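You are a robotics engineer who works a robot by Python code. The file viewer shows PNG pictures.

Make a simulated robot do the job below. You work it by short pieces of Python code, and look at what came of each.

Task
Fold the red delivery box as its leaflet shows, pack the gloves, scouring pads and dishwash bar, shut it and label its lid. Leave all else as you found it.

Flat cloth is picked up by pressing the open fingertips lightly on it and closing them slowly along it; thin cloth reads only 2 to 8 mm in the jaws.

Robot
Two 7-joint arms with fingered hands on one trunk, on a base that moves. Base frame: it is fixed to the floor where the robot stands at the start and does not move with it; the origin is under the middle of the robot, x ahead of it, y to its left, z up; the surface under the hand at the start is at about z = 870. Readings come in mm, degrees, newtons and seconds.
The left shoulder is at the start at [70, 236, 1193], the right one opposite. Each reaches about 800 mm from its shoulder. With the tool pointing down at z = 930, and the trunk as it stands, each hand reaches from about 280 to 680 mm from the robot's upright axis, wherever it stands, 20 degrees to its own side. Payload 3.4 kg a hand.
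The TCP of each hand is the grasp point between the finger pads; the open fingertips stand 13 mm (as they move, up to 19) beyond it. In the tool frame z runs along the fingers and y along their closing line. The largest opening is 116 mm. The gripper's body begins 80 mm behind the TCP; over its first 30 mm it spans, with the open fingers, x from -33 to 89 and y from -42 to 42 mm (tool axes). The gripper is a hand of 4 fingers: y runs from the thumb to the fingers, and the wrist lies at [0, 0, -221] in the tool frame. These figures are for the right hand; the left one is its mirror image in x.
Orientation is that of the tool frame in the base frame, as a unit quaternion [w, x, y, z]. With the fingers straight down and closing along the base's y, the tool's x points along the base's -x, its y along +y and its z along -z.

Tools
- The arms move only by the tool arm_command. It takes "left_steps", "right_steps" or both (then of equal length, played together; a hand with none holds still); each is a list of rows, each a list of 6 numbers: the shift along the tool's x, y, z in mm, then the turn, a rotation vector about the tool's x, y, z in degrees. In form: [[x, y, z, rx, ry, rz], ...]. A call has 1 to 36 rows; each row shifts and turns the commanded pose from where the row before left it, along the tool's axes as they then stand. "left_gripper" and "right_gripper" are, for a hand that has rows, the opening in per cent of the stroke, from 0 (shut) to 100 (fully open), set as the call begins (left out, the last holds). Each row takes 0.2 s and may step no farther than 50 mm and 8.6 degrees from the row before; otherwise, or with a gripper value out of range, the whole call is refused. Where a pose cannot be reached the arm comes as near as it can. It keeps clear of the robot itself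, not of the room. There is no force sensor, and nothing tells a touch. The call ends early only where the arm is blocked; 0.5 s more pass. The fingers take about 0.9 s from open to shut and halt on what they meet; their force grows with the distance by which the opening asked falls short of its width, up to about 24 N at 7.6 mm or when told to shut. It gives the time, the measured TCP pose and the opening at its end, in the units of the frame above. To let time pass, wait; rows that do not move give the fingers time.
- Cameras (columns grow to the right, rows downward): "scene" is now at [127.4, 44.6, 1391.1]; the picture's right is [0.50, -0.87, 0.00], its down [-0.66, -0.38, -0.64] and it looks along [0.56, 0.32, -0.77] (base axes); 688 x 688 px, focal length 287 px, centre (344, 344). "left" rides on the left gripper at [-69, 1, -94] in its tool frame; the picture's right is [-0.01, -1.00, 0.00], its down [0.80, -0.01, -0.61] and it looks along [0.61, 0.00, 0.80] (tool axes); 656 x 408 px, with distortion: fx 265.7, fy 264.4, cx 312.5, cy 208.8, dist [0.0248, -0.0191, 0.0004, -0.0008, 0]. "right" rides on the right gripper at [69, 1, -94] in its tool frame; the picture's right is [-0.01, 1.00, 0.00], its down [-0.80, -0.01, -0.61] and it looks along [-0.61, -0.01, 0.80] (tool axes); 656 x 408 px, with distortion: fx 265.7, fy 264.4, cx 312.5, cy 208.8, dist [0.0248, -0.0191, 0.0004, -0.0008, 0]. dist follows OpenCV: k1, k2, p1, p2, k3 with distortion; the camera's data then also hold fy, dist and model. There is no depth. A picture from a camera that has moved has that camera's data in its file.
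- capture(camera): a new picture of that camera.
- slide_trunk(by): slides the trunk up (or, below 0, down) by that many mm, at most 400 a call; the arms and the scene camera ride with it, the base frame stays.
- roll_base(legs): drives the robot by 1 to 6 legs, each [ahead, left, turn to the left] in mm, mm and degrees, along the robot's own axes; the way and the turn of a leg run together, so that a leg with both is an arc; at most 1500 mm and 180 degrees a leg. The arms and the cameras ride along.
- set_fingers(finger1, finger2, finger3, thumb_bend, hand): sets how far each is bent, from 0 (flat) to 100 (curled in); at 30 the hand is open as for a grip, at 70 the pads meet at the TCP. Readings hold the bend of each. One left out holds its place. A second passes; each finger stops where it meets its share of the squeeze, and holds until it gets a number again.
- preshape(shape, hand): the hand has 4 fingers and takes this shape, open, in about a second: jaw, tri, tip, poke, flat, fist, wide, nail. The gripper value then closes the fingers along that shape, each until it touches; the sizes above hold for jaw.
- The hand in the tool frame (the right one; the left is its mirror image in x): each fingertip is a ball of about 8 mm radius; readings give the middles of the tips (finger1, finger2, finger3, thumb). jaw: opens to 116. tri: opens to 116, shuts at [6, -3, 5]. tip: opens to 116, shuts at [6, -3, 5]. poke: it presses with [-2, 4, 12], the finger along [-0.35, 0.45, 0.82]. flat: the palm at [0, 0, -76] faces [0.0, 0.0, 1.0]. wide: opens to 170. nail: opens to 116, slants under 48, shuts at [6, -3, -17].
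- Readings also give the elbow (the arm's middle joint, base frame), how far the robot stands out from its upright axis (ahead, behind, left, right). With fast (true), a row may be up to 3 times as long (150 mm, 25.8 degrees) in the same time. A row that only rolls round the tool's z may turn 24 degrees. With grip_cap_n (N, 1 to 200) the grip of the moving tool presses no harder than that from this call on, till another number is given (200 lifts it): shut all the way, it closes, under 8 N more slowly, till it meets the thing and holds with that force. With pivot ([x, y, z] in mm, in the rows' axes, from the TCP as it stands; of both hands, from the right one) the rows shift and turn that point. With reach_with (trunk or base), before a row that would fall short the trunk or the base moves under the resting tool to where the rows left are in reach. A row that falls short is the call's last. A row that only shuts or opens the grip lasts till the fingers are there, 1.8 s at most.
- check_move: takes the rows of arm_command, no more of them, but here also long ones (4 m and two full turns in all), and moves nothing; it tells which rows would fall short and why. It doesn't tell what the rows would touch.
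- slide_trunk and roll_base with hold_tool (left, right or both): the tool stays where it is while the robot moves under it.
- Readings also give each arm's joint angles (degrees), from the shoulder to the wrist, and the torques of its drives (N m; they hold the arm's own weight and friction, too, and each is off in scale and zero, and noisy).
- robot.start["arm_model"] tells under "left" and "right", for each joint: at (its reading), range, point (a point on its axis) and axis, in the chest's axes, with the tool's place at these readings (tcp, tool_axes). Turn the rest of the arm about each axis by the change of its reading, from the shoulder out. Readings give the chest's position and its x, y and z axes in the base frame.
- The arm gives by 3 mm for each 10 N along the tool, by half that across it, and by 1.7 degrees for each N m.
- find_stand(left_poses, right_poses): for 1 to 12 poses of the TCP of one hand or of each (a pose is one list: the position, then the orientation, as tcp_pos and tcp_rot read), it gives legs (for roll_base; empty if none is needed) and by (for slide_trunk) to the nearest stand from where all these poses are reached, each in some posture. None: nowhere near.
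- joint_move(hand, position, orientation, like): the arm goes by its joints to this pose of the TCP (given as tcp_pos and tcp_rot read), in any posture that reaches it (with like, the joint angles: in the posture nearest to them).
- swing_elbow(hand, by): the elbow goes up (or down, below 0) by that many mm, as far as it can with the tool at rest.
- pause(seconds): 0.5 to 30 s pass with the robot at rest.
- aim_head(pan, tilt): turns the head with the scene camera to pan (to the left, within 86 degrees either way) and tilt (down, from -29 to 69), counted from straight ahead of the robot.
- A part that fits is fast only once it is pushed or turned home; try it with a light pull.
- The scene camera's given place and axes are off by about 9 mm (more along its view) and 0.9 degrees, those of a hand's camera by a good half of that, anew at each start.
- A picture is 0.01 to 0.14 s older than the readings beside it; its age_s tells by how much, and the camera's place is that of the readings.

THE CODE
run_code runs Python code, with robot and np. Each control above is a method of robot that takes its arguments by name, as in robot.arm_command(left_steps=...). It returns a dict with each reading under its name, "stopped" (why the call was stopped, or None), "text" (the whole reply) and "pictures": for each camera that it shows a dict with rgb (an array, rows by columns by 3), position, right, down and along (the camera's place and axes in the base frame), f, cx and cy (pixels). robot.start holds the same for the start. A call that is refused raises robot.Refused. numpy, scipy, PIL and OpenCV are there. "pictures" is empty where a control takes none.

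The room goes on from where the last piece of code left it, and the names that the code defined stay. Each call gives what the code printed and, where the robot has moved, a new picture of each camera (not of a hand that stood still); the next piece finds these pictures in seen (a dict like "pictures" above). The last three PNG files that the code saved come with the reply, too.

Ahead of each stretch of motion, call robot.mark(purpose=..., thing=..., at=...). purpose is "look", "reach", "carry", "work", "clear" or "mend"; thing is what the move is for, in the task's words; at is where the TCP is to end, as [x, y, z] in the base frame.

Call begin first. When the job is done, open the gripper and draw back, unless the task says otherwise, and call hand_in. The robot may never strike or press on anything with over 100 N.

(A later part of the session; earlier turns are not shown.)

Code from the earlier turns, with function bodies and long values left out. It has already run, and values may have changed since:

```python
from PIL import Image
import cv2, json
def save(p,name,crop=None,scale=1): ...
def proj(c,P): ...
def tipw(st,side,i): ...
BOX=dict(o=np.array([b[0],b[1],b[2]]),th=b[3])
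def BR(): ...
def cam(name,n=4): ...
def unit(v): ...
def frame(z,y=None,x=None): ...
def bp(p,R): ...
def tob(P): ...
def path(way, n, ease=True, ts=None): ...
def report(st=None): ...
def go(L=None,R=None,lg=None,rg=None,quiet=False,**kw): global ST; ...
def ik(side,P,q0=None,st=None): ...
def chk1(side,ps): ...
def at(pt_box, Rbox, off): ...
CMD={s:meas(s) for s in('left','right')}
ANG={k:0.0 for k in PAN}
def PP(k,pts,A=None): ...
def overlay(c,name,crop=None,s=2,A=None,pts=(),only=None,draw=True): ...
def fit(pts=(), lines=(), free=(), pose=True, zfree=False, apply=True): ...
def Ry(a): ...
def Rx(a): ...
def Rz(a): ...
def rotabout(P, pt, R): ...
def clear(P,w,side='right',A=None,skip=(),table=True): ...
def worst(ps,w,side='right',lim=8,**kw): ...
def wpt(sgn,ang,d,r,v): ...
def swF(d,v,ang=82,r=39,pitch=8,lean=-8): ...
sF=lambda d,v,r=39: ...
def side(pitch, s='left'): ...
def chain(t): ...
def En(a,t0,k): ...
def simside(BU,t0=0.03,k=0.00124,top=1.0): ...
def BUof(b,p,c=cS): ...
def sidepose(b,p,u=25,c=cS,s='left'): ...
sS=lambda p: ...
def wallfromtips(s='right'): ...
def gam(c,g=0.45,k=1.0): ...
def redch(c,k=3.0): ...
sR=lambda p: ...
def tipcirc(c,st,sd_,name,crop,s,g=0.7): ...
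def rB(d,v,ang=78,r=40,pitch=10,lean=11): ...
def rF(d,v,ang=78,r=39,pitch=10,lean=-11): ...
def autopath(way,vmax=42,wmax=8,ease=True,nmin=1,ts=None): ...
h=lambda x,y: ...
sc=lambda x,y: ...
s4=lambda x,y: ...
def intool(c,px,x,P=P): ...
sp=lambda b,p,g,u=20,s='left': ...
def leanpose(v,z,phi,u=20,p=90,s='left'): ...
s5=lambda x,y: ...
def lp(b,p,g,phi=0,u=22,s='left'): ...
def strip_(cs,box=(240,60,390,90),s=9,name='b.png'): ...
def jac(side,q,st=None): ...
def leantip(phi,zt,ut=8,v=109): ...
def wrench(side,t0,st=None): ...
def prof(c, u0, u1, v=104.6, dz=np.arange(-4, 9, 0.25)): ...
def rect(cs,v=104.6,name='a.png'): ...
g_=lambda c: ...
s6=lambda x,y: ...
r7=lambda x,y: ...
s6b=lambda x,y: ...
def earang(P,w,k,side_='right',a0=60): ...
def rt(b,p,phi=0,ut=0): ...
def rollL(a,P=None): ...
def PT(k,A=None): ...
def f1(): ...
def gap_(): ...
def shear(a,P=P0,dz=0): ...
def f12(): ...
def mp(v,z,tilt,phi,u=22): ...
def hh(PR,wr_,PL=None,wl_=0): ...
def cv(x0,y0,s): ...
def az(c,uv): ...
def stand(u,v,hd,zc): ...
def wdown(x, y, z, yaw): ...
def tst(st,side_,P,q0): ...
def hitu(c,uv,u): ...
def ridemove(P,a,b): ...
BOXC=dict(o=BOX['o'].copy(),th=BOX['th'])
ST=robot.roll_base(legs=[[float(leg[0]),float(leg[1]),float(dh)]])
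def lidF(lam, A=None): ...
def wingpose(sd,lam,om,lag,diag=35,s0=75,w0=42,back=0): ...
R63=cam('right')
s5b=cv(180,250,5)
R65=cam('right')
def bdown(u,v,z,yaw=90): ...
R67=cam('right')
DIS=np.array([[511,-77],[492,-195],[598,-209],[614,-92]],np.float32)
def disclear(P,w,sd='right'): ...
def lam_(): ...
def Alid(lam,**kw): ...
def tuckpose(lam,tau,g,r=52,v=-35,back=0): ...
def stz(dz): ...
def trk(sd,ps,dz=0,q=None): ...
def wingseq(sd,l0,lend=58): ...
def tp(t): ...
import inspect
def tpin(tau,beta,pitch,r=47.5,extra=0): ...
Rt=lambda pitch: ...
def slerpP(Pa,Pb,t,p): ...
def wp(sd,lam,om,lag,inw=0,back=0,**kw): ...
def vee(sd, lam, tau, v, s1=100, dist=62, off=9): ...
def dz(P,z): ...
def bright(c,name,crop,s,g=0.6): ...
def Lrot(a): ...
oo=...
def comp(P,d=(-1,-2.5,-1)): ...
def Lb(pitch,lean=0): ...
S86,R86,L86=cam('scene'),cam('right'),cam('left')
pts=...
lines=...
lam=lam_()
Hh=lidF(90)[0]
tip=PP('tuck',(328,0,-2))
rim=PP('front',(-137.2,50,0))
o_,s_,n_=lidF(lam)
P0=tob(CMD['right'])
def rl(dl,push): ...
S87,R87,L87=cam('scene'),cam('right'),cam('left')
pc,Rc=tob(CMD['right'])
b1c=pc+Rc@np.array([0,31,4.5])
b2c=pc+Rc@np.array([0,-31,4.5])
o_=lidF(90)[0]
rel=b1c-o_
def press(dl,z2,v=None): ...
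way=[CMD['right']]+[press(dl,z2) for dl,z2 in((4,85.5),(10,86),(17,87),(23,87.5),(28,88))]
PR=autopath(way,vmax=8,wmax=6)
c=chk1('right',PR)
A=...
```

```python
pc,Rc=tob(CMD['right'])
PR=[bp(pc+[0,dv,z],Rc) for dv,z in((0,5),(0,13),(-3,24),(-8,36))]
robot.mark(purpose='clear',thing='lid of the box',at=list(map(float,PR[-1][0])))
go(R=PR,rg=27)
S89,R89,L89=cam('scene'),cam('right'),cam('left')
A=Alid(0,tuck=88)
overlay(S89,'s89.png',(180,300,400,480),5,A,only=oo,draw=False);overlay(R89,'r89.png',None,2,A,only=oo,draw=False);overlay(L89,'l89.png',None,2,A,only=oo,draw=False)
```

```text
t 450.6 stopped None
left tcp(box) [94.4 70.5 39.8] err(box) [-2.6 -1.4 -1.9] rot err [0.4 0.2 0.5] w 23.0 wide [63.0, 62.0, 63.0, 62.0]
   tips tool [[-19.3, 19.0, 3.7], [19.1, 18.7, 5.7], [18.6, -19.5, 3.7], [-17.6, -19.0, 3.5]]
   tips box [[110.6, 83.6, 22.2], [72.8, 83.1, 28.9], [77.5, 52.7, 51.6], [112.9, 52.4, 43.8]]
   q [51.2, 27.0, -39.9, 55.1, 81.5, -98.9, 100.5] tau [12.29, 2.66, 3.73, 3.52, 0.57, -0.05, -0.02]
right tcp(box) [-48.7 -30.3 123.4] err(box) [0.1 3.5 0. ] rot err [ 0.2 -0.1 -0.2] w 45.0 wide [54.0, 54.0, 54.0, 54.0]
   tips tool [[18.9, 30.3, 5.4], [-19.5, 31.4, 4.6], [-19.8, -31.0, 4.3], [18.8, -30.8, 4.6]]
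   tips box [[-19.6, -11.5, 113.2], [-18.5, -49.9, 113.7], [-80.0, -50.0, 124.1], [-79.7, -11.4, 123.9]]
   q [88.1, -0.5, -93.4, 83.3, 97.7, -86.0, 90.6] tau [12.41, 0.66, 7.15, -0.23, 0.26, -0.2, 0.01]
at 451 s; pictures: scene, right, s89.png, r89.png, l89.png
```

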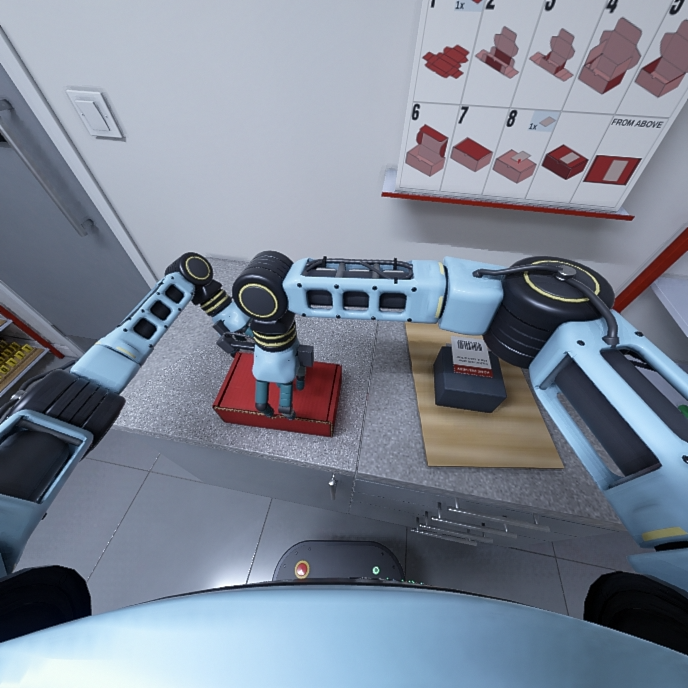

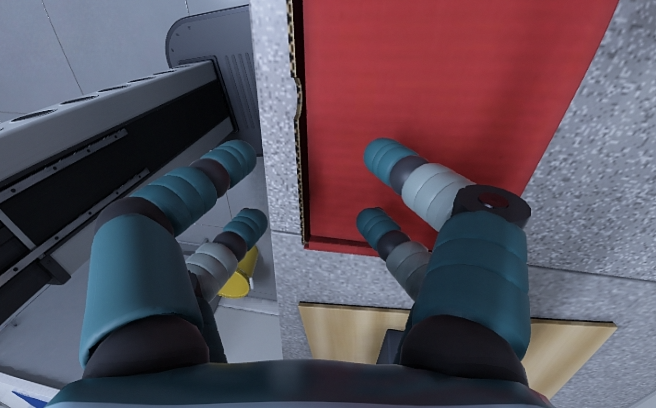

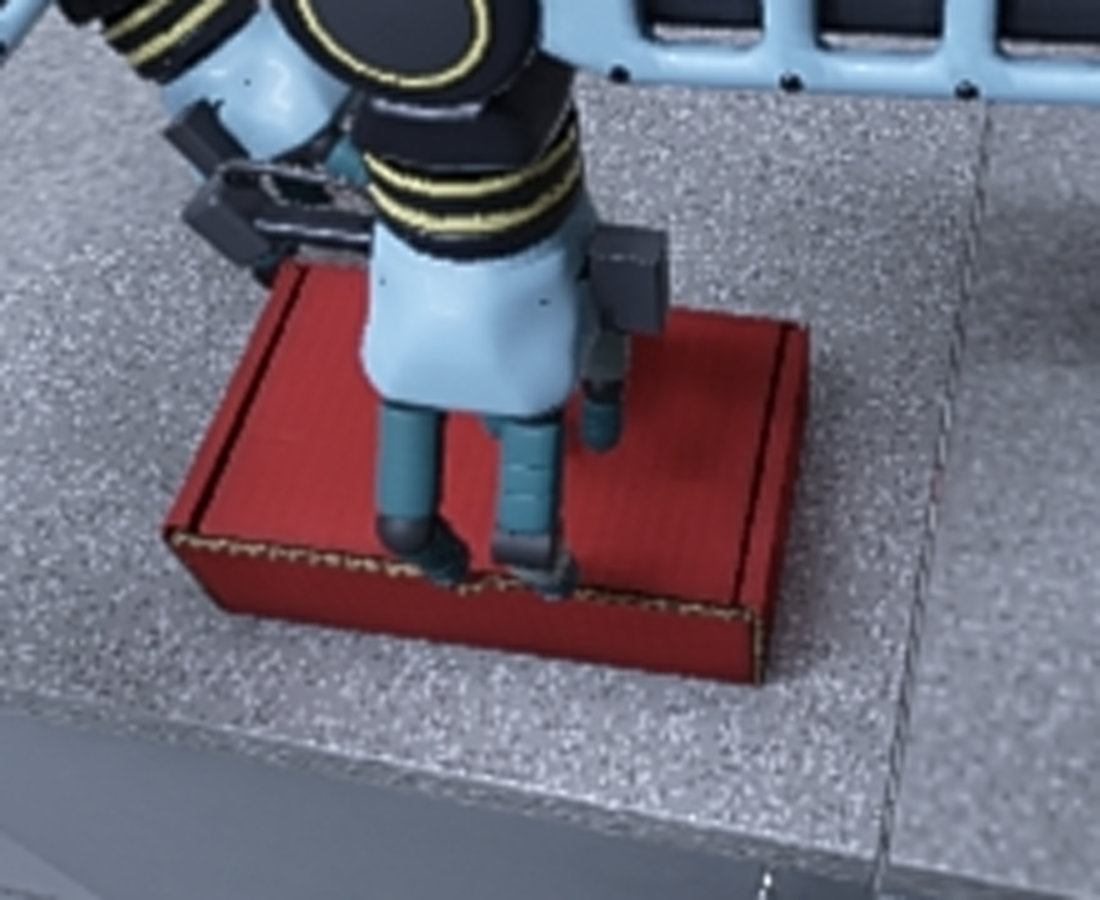

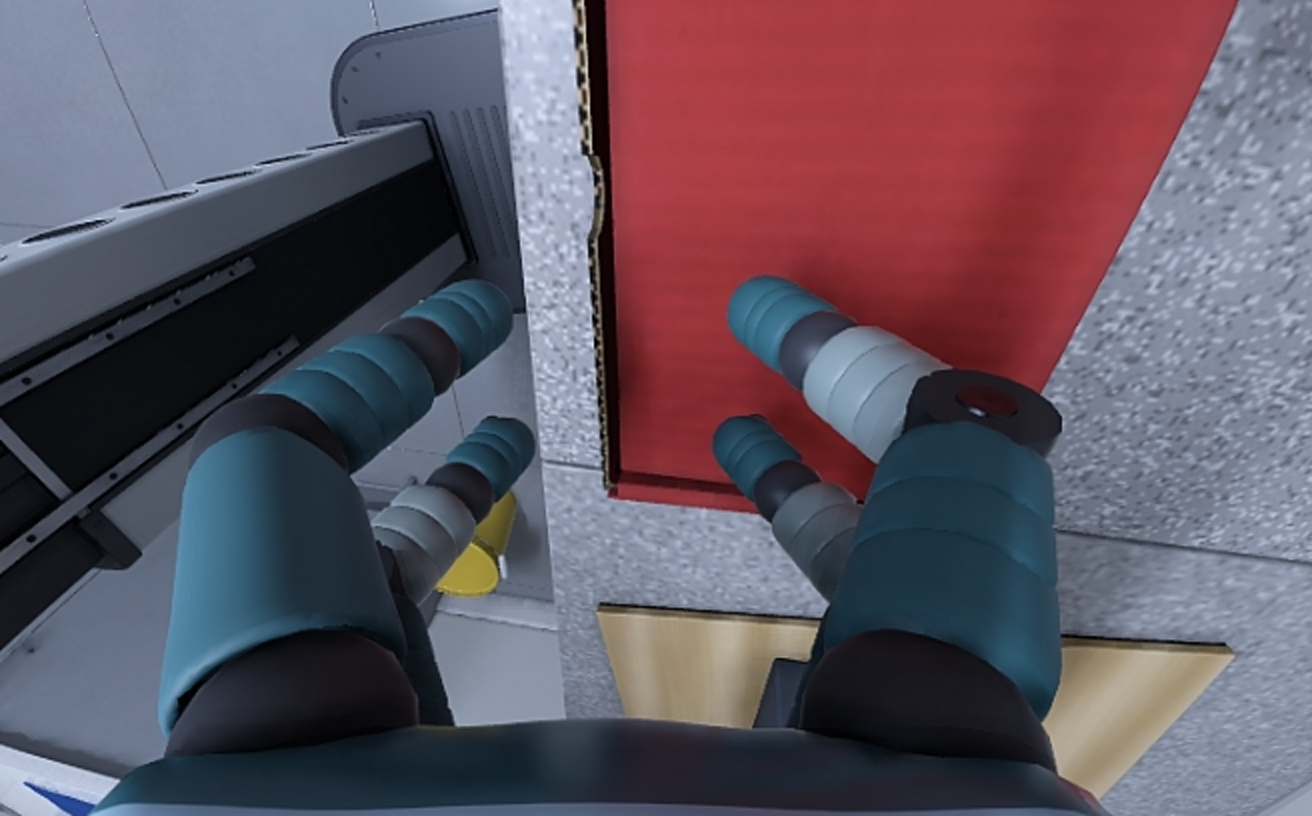

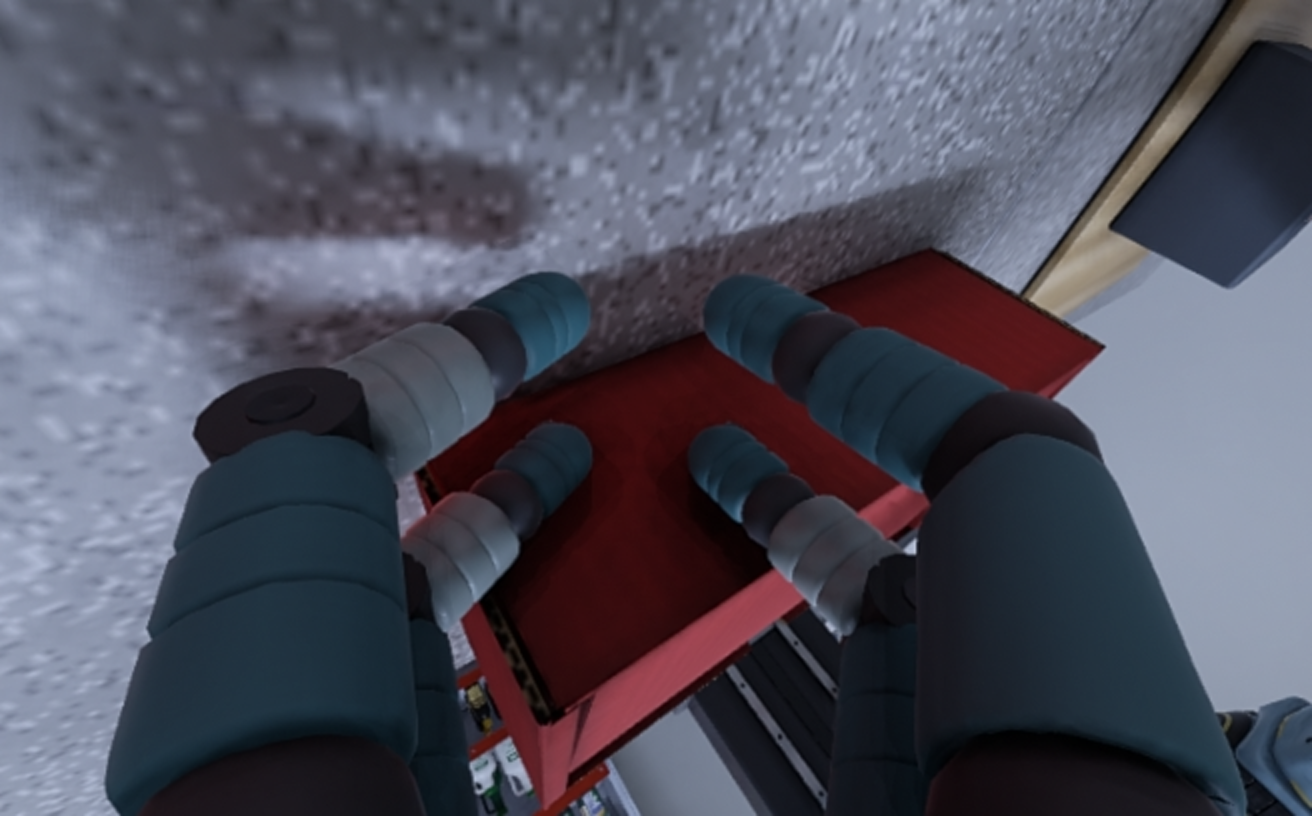

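```python
S90=cam('scene',10)
save(S90,'a.png',(485,100,665,200),7)
save(S90,'b.png',(420,320,530,420),10)
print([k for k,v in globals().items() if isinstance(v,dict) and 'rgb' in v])
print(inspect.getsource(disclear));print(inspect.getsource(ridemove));print(DIS,BOXC)
```

```text
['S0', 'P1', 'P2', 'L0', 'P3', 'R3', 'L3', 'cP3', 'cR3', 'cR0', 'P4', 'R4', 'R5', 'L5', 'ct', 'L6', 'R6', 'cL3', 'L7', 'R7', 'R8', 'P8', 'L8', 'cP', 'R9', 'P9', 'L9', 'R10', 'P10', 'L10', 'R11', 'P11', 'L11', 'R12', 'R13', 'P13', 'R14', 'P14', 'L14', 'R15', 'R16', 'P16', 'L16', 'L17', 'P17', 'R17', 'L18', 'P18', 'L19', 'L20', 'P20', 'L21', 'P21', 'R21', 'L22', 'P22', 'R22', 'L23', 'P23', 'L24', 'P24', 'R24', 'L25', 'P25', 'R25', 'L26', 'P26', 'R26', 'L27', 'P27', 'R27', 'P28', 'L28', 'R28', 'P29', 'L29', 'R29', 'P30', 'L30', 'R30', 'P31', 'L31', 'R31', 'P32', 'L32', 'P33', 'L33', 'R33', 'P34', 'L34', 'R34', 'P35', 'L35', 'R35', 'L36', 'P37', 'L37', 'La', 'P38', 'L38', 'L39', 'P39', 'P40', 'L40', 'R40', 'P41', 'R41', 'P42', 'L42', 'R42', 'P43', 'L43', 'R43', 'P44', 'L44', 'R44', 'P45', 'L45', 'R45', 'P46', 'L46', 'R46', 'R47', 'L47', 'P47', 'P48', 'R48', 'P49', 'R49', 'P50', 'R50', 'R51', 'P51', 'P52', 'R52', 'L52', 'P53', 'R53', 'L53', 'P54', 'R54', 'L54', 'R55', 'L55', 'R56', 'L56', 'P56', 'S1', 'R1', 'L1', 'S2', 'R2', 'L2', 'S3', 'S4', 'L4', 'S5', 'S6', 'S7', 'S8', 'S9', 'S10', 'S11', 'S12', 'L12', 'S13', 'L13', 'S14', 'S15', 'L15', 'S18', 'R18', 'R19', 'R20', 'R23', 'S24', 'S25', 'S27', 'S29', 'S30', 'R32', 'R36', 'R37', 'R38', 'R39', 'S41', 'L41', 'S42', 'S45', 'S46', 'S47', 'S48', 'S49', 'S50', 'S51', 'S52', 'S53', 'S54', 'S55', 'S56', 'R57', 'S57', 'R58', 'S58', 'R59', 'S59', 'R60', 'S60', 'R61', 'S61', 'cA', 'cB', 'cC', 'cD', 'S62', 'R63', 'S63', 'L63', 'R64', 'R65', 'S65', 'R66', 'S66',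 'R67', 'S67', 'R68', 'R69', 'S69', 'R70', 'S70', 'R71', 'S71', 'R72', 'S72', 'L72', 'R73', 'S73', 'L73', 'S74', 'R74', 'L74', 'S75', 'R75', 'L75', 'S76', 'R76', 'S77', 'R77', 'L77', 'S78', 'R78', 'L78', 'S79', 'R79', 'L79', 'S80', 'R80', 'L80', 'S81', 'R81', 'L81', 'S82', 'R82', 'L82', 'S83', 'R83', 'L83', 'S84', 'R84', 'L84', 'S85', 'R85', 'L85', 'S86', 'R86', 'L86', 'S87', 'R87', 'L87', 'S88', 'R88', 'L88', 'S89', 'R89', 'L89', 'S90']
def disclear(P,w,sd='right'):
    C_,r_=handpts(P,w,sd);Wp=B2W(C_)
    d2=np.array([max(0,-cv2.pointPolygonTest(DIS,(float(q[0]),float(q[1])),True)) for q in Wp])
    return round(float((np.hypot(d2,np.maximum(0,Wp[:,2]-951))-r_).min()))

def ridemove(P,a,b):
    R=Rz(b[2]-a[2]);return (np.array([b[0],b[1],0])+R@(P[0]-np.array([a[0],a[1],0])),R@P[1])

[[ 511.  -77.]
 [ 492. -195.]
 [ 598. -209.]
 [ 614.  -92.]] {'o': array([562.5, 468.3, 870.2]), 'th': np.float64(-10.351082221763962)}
at 451 s; pictures: a.png, b.png
```

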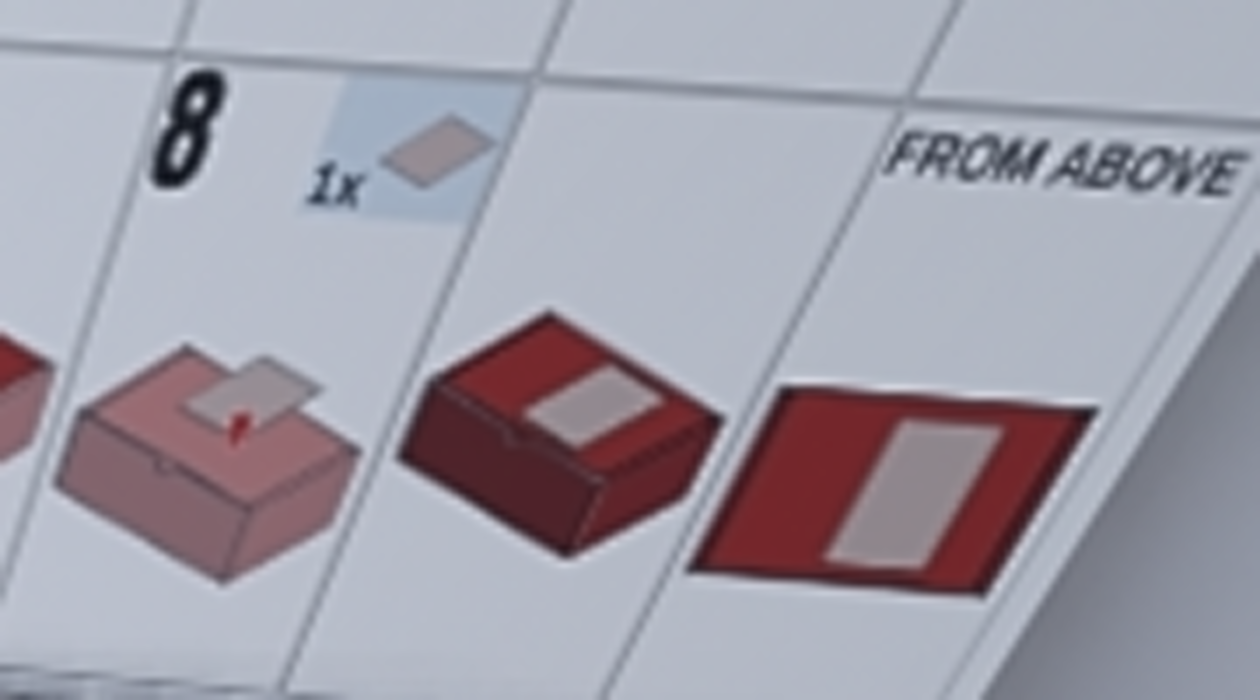

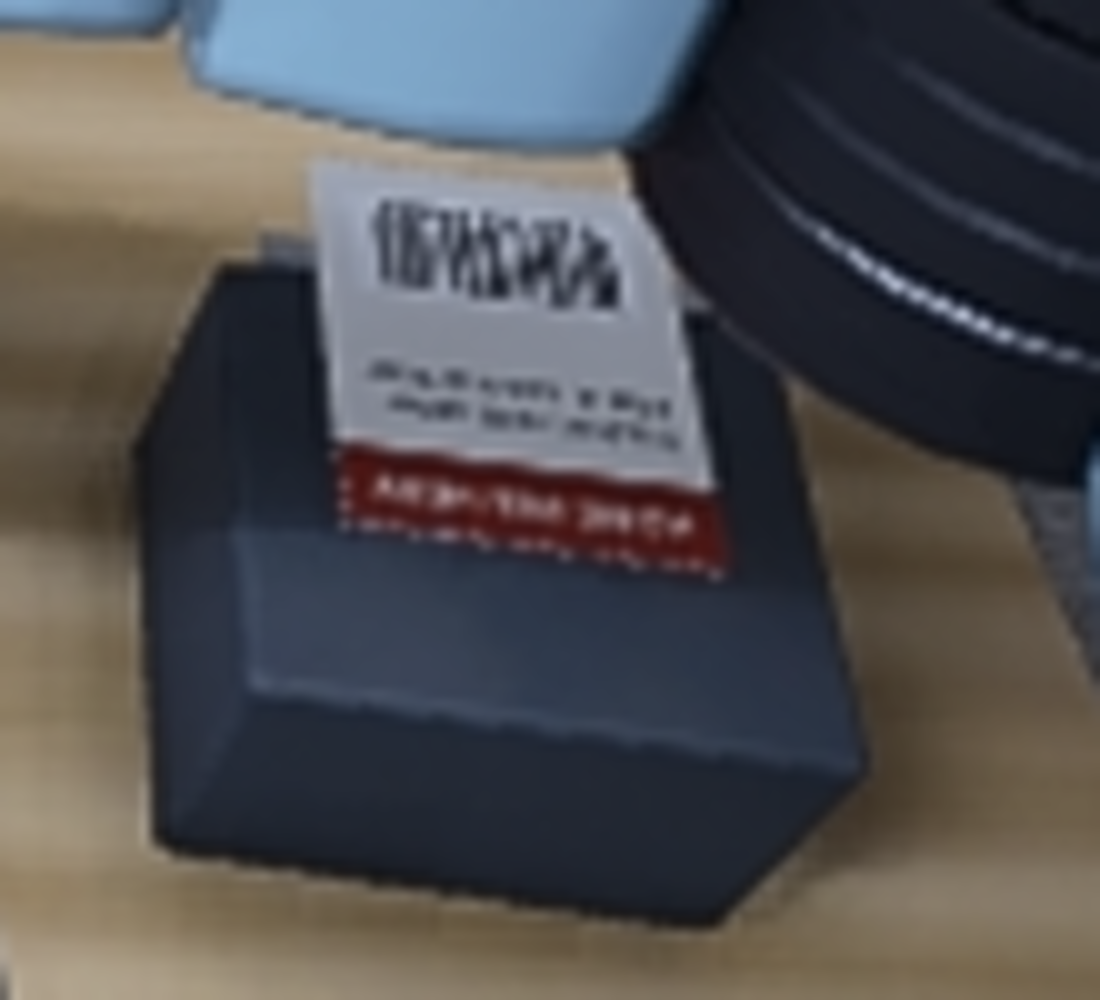

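```python
src=np.float32([(783,387),(1100,408),(985,597),(688,571)]);dst=np.float32([(65.5,115.5),(65.5,-115.5),(-65.5,-115.5),(-65.5,115.5)])
Hm=cv2.getPerspectiveTransform(src,dst);lb=cv2.perspectiveTransform(np.float32([[(903,418),(1004,425),(923,569),(824,561)]]),Hm)[0];print(lb.round(1),lb.mean(0))
LC=np.array([590.,-149,950]);cand=[]
for k,v in list(globals().items()):
    if isinstance(v,dict) and 'rgb' in v and 'dist' in v and k[0] in 'RL':
        uv=proj(v,LC);d=np.linalg.norm(LC-v['position'])
        if 30<uv[0]<626 and 10<uv[1]<398 and d<420: cand.append((round(d),k,uv.round().tolist(),(np.array(v['position'])-LC).round().tolist()))
for c in sorted(cand): print(c)
```

```text
[[ 50.6  17.1]
 [ 50.5 -56.6]
 [-49.8 -58.9]
 [-50.1  16.9]] [  0.3 -20.4]
(197, 'R65', [87.0, 310.0], [127.0, 127.0, 81.0])
(218, 'R67', [579.0, 263.0], [-157.0, 110.0, 104.0])
(223, 'R63', [128.0, 229.0], [130.0, 119.0, 136.0])
(249, 'R70', [441.0, 357.0], [-216.0, -84.0, 93.0])
at 451 s; pictures: none, as the robot has not moved
```

```python
bright(R65,'a.png',(0,190,230,408),5,0.75);bright(R63,'b.png',(20,130,250,340),5,0.75);bright(R67,'c.png',(460,160,656,380),5,0.75)
```

```text
at 451 s; pictures: a.png, b.png, c.png
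```

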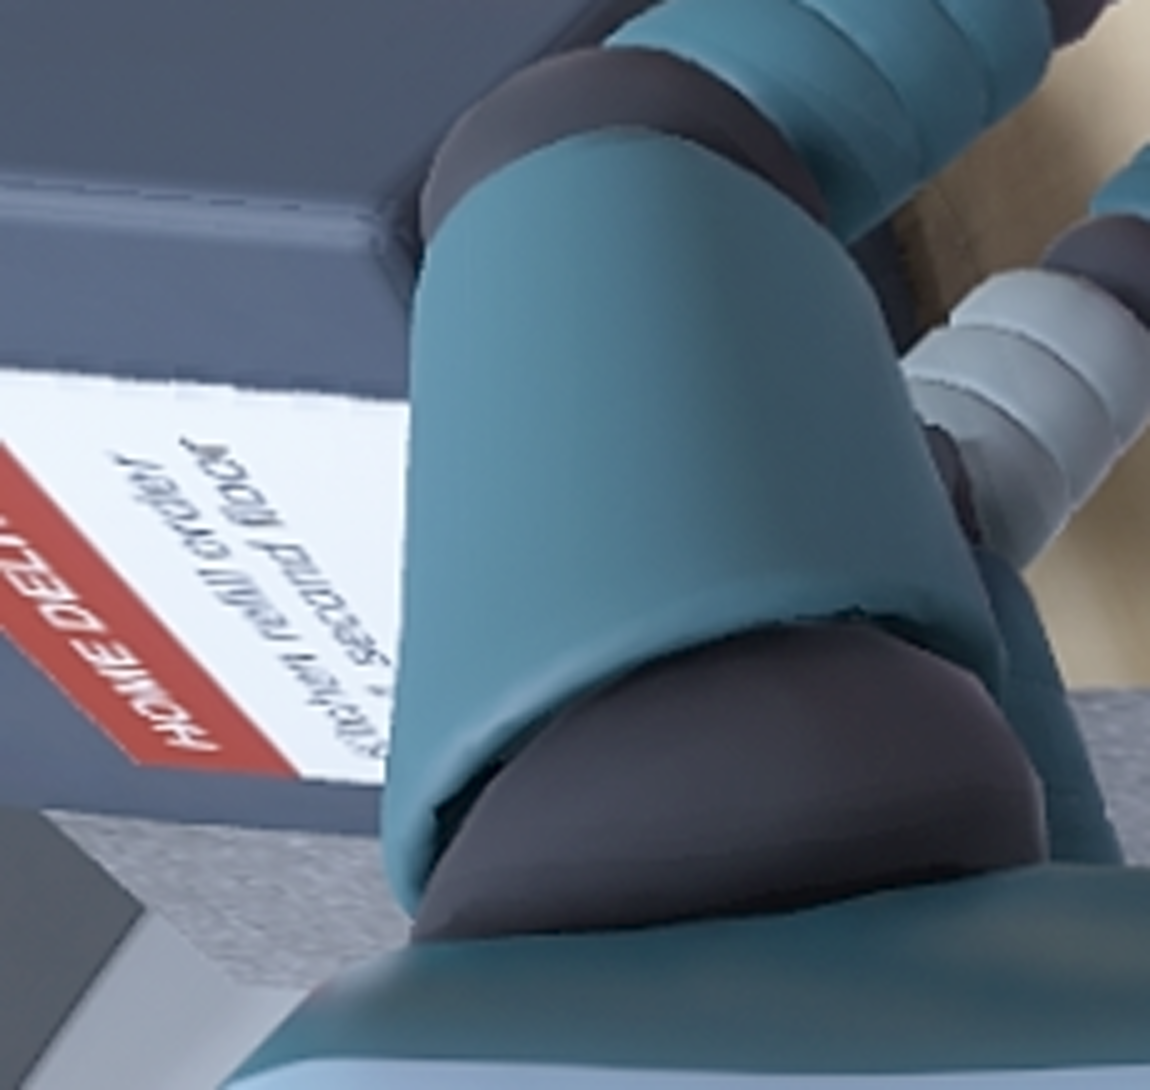

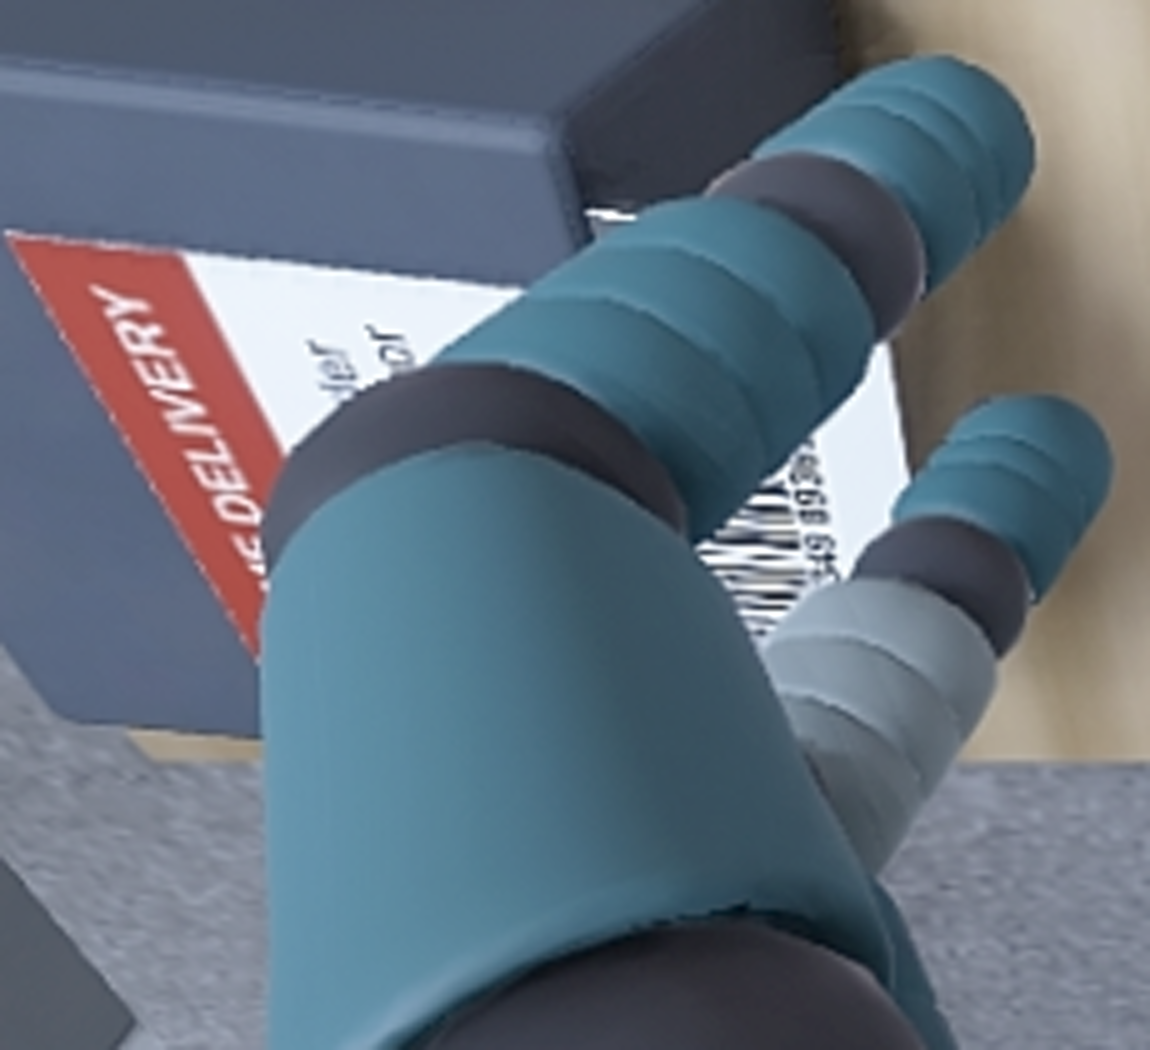

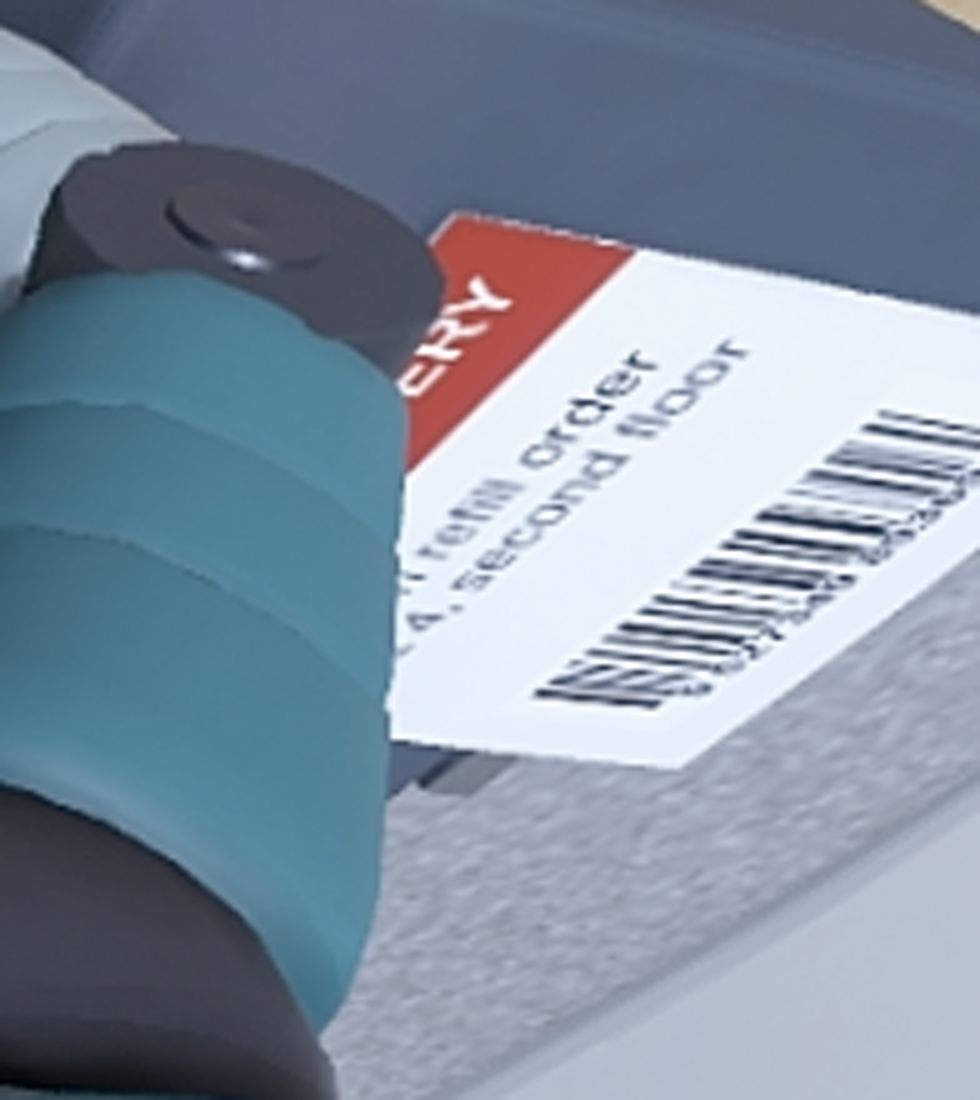

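```python
ANG.update(Alid(-1,tuck=88))
s5d=cv(180,300,5)
pts=[(S89,'front',(-137.2,110,-1),s5d(174,537)),(S89,'front',(-137.2,-110,-1),s5d(755,613)),(S89,'bottom',(-65.5,-114,-2),s5d(762,685)),(S89,'bottom',(-65.5,114,-2),s5d(226,611)),(S89,'outR',(65.3,-187,-2),s5d(809,327)),
     (S89,'lid',(137.2,-102.5,-2),s5d(781,323)),(S89,'lid',(262,102.5,-2),s5d(199,530)),(S89,'lid',(262,-102.5,-2),s5d(732,602)),(R89,'lid',(262,-102.5,-2),h(620,470)),(R89,'front',(-137.2,-110,-1),h(607,487)),(L89,'back',(137.2,-110,-2),h(1104,347)),(L89,'back',(137.2,110,-2),h(552,718))]
lines=[(R89,'lid',(262,100,-2),(262,-100,-2),h(607,20)),(R89,'lid',(137.2,100,-2),(137.2,-100,-2),h(1228,20)),(R89,'lid',(137.2,100,-2),(137.2,-100,-2),h(1060,360)),(R89,'front',(-137.2,110,-1),(-137.2,-110,-1),h(581,20))]
fit(pts,lines,free=['lid','front','back']);print('lam',lam_(),lidF(0)[0],PP('lid',(262,0,-2)),PP('lid',(137.2,0,-2)))
LF={'o':np.array([592.7,-152.5,950.]),'th':-9.3}
def lab(p): return LF['o']+Rz(LF['th'])@np.array(p,float)
def pickpose(a=37,b=-24,z=0,yaw=0,pitch=4):
    R=Rz(LF['th'])@Rz(-yaw)@side(pitch,'right');return (lab([a,b,z])-R@np.array([19,0,4.5]),R)
for dzz in(0,-50,-90):
    for yaw in(0,8,15):
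        P=pickpose(yaw=yaw);q,e=ik('right',P,[50,30,-50,50,60,-100,30.],stz(dzz));P2=pickpose(45,-75,10,yaw);q2,e2=ik('right',P2,q,stz(dzz))
        print(dzz,yaw,q.round(),round(e,1),q2.round(),round(e2,1),disclear(P,25))
```

```text
shift(box) [-0.6 -0.5  0. ] turn -0.08 {'lid': np.float64(90.9), 'front': np.float64(88.0), 'back': np.float64(90.1)}
 res [ 0.6  0.3 -0.8  0.6  1.   0.6  0.9  0.6  1.3 -1.1  0.7 -0.6  0.7  0.   0.3 -0.2  0.2 -0.2  0.2 -1.4 -5.1 -1.6 -2.1 -6.1 -1.   0.3 -0.4  0.1]
{'o': array([518.3, 248.7, 870.2]), 'th': np.float64(-7.520930443213238)}
lam -0.9695542334231391 [63.6  0.3 73. ] [-61.2   0.3  71.9] [63.6  0.3 74. ]
0 0 [  52.   33.  -27.   11.  123. -103. -117.] 14.1 [  52.   37.  -26.   11.  122. -105. -116.] 28.6 12
0 8 [  42.   32.   -5.   22.  111. -100. -111.] 0.0 [  50.   37.  -13.   11.  115. -103. -115.] 12.9 8
0 15 [  26.   31.    6.   45.  111.  -91. -101.] 0.0 [  42.   36.   -1.   21.  111.  -99. -110.] 0.0 3
-50 0 [  56.   32.  -14.   12.  110. -109. -111.] 0.5 [  57.   38.  -20.   11.  117. -109. -111.] 16.1 12
-50 8 [ 33.  35.  -1.  45. 115. -96. -97.] 0.0 [  52.   38.  -11.   16.  114. -106. -108.] 0.1 8
-50 15 [ 23.  32.  10.  59. 111. -89. -91.] 0.0 [ 31.  40.   3.  44. 117. -95. -96.] 0.0 3
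-90 0 [  45.   38.  -13.   36.  120. -103.  -97.] 0.0 [  61.   39.  -24.   11.  120. -112. -107.] 7.5 12
-90 8 [ 31.  37.   2.  54. 116. -95. -89.] 0.0 [  42.   43.   -8.   37.  122. -101.  -96.] 0.0 8
-90 15 [ 22.  33.  12.  66. 111. -89. -83.] 0.0 [ 29.  42.   5.  53. 118. -93. -88.] 0.0 3
at 451 s; pictures: none, as the robot has not moved
```

```python
DZ=-105;YAW=8
Ppick=pickpose(yaw=YAW,pitch=3)
Rl=Rz(LF['th']);relR=Rl.T@Ppick[1];relp=Rl.T@(Ppick[0]-LF['o'])     # hand in the label's frame
def layp(tilt,up=0,du=0,dv=0):
    edge=np.array([1+du,-20.4+38+dv,73.2+up]);T=Rx(-tilt)
    return bp(edge+T@(relp-np.array([0,38,0])),T@relR)
def Lpin(u,v,z,pitch=45): return at([u,v,z],Lb(pitch),[0,19.5,4.5])
for t in(24,28,32):
    P=layp(t);q,e=ik('right',P,[40,20,-30,90,90,-100,-60.],stz(DZ))
    print(t,tob(P)[0].round(),tob(P)[1][:,2].round(2),{k:round(x) for k,x in clear(P,0,'right').items() if x<15},{k:round(x) for k,x in clear(P,16,'right').items() if x<15},q.round(),round(e,1),disclear(P,0))
Lp=Lpin(-8,15,86);print('Lpin',tob(Lp)[0].round(),ik('left',Lp,[40,40,-30,90,90,-90,100.],stz(DZ)),hh(layp(28),16,Lp,23),{k:round(x) for k,x in clear(Lp,23,'left').items() if x<15})
Lw=Lpin(-4,85,125)
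up=lambda P,z:(P[0]+np.array([0,0,z]),P[1])
pl,Rl_=tob(CMD['left'])
PL=autopath([CMD['left'],bp(pl+[12,8,14],Rl_),slerpP(CMD['left'],Lw,0.5,[88,110,130]),up(Lw,-DZ)],vmax=30,wmax=8)
worst(PL,23,'left',lim=16)
Papp=pickpose(43,-68,14,YAW,3)
pr,Rr=tob(CMD['right']);pa=tob(up(Papp,-DZ))[0];print('app box',pa)
way=[CMD['right'],slerpP(CMD['right'],Papp,0.2,[-20,-110,175]),slerpP(CMD['right'],Papp,0.62,[85,-300,215]),up(Papp,-DZ)]
PR=autopath(way,vmax=44,wmax=8)
print(len(PL),len(PR));print(trk('right',PR).round(0));worst(PR,46,'right',lim=25);print([disclear(P,46) for P in PR])
n=len(PR);PL=path([CMD['left'],bp(pl+[12,8,14],Rl_),slerpP(CMD['left'],Lw,0.5,[88,110,130]),up(Lw,-DZ)],n,True)
print([hh(a,46,b,23) for a,b in zip(PR,PL)]);print(trk('left',PL).round(0)[[0,n//2,-1]])
print(chk1('right',PR),chk1('left',PL))
```

```text
24 [ 56. -45. 102.] [ 0.1  0.9 -0.5] {'back': 2, 'earBR': 10, 'lid': -2, 'wingR': 5, 'outR': 10, 'stripR': 7, 'inR': 7} {'back': 0, 'earBR': 7, 'lid': -4, 'wingR': 2, 'outR': 8, 'stripR': 5, 'inR': 5} [ 30.  17. -34. 111.  62. -66. -28.] 0.0 89
28 [ 56. -43. 106.] [ 0.1  0.8 -0.5] {'back': 9, 'lid': 5, 'wingR': 11, 'stripR': 14, 'inR': 14} {'back': 7, 'earBR': 14, 'lid': 3, 'wingR': 8, 'outR': 14, 'stripR': 11, 'inR': 11} [ 35.  17. -37. 111.  61. -69. -24.] 0.0 109
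32 [ 56. -41. 110.] [ 0.1  0.8 -0.6] {'lid': 12} {'back': 15, 'lid': 11} [ 39.  18. -40. 110.  60. -71. -20.] 0.0 129
Lpin [ -8.   4. 103.] (array([ 45.6,  58.3, -39.2, 112.7, 109.7, -80.4, 127.3]), np.float64(0.0007448098008960046)) 15 {'lid': 5}
0 [106.  77.  49.] {'back': 12, 'earBL': 15, 'outL': 13}
1 [108.  85.  66.] {'back': 14, 'outL': 15}
2 [102.  98.  91.] {'back': 9, 'earBL': 11, 'lid': 12, 'wingL': 14, 'outL': 9, 'stripL': 12, 'inL': 13}
3 [ 93. 108. 116.] {}
4 [ 84. 109. 139.] {}
5 [ 73. 108. 162.] {}
6 [ 59. 104. 183.] {}
7 [ 41.  99. 204.] {}
8 [ 22.  90. 224.] {}
9 [  5.  80. 240.] {}
10 [ -4.  74. 247.] {}
app box [ 185.1 -465.   199. ]
11 17
[[ 92.   3. -96.  88.  99. -82.  90.   0.]
 [ 95.   9. -96.  97.  98. -79.  89.   0.]
 [ 97.  18. -96. 107.  94. -76.  87.   0.]
 [ 98.  27. -94. 116.  89. -74.  83.   0.]
 [ 96.  37. -92. 123.  84. -71.  77.   0.]
 [ 92.  48. -89. 129.  80. -68.  68.   0.]
 [ 87.  59. -84. 132.  79. -63.  57.   0.]
 [ 81.  69. -80. 133.  81. -55.  42.   0.]
 [ 75.  77. -76. 131.  89. -46.  24.   0.]
 [ 69.  83. -72. 127. 103. -39.   1.   0.]
 [ 61.  87. -68. 121. 122. -35. -26.   0.]
 [ 47.  87. -57. 112. 142. -38. -53.   0.]
 [  5.  66.  -2. 102. 127. -58. -54.   0.]
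 [ 11.  50.   4.  89. 120. -75. -62.   0.]
 [ 21.  45.   4.  73. 120. -86. -73.   0.]
 [ 31.  44.  -1.  56. 123. -94. -85.   0.]
 [ 39.  44.  -7.  44. 124. -99. -91.   0.]]
0 [-45. -43. 131.] {}
1 [-39. -62. 147.] {}
2 [-29. -87. 164.] {}
3 [ -19. -113.  176.] {}
4 [  -6. -141.  186.] {}
5 [   9. -170.  194.] {}
6 [  26. -200.  202.] {}
7 [  44. -230.  208.] {}
8 [  62. -260.  213.] {}
9 [  79. -290.  215.] {}
10 [  96. -319.  215.] {}
11 [ 113. -347.  214.] {}
12 [ 130. -376.  213.] {}
13 [ 147. -404.  210.] {}
14 [ 164. -432.  206.] {}
15 [ 178. -454.  202.] {}
16 [ 185. -465.  199.] {}
[263, 248, 231, 211, 184, 158, 134, 115, 103, 96, 93, 92, 89, 83, 81, 81, 83]
[117, 138, 156, 177, 202, 230, 258, 286, 315, 342, 368, 396, 425, 454, 484, 507, 519]
[[ 61.  31. -61.  50.  99. -92.  97.   0.]
 [ 72.  53. -72.  74. 120. -87. 102.   0.]
 [ 67.  71. -58. 105. 126. -82. 116.   0.]]
every row is in reach every row is in reach
at 451 s; pictures: scene
```

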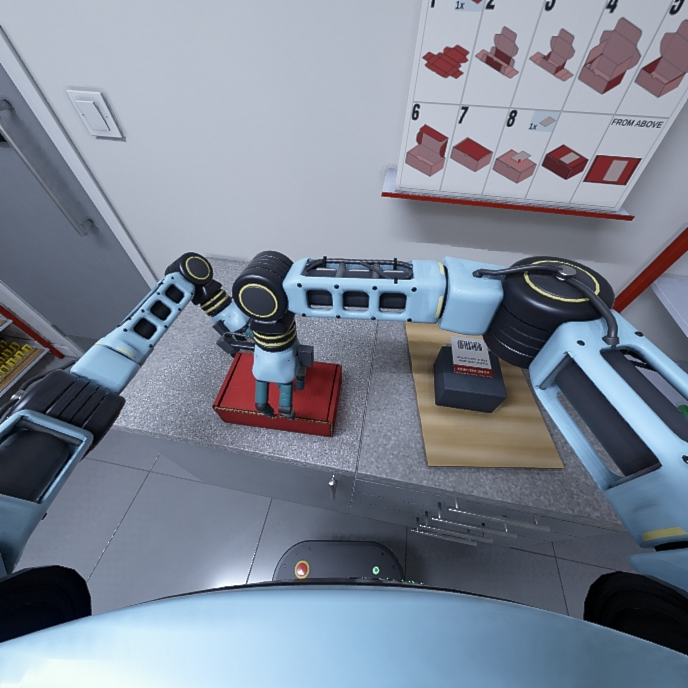

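```python
robot.mark(purpose='reach',thing='label',at=list(map(float,Ppick[0])))
go(L=PL,R=PR,lg=13,rg=15,quiet=True);print(ST['right_joint angles'],ST['right_elbow'],ST['left_elbow'],ST['chest position'])
S91,R91,L91=cam('scene'),cam('right'),cam('left')
def ovl(c,name,crop,s,extra=()):
    im=np.array(c['rgb'],dtype=np.uint8);x0,y0,x1,y1=crop or (0,0,im.shape[1],im.shape[0])
    im=np.ascontiguousarray(cv2.resize(im[y0:y1,x0:x1],None,fx=s,fy=s,interpolation=cv2.INTER_CUBIC))
    Q=[lab(p) for p in((50,38,0),(50,-38,0),(-50,-38,0),(-50,38,0))]
    for P in list(Q)+list(extra):
        uv=(proj(c,P)-[x0,y0]+0.5)*s-0.5;cv2.drawMarker(im,(int(uv[0]),int(uv[1])),(0,255,0),0,12,1)
    Image.fromarray(im).save(name)
ovl(R91,'r91.png',None,2);ovl(S91,'s91.png',(400,280,620,440),6,[tipw(ST,'right',i) for i in range(4)])
```

```text
[44.3, 55.6, -38.4, 46.6, 152.0, -90.8, -98.5] [296.2, -325.0, 1137.1] [292.2, 578.9, 1133.7] [96.6, 127.0, 1242.6]
at 456 s; pictures: scene, right, left, r91.png, s91.png
```

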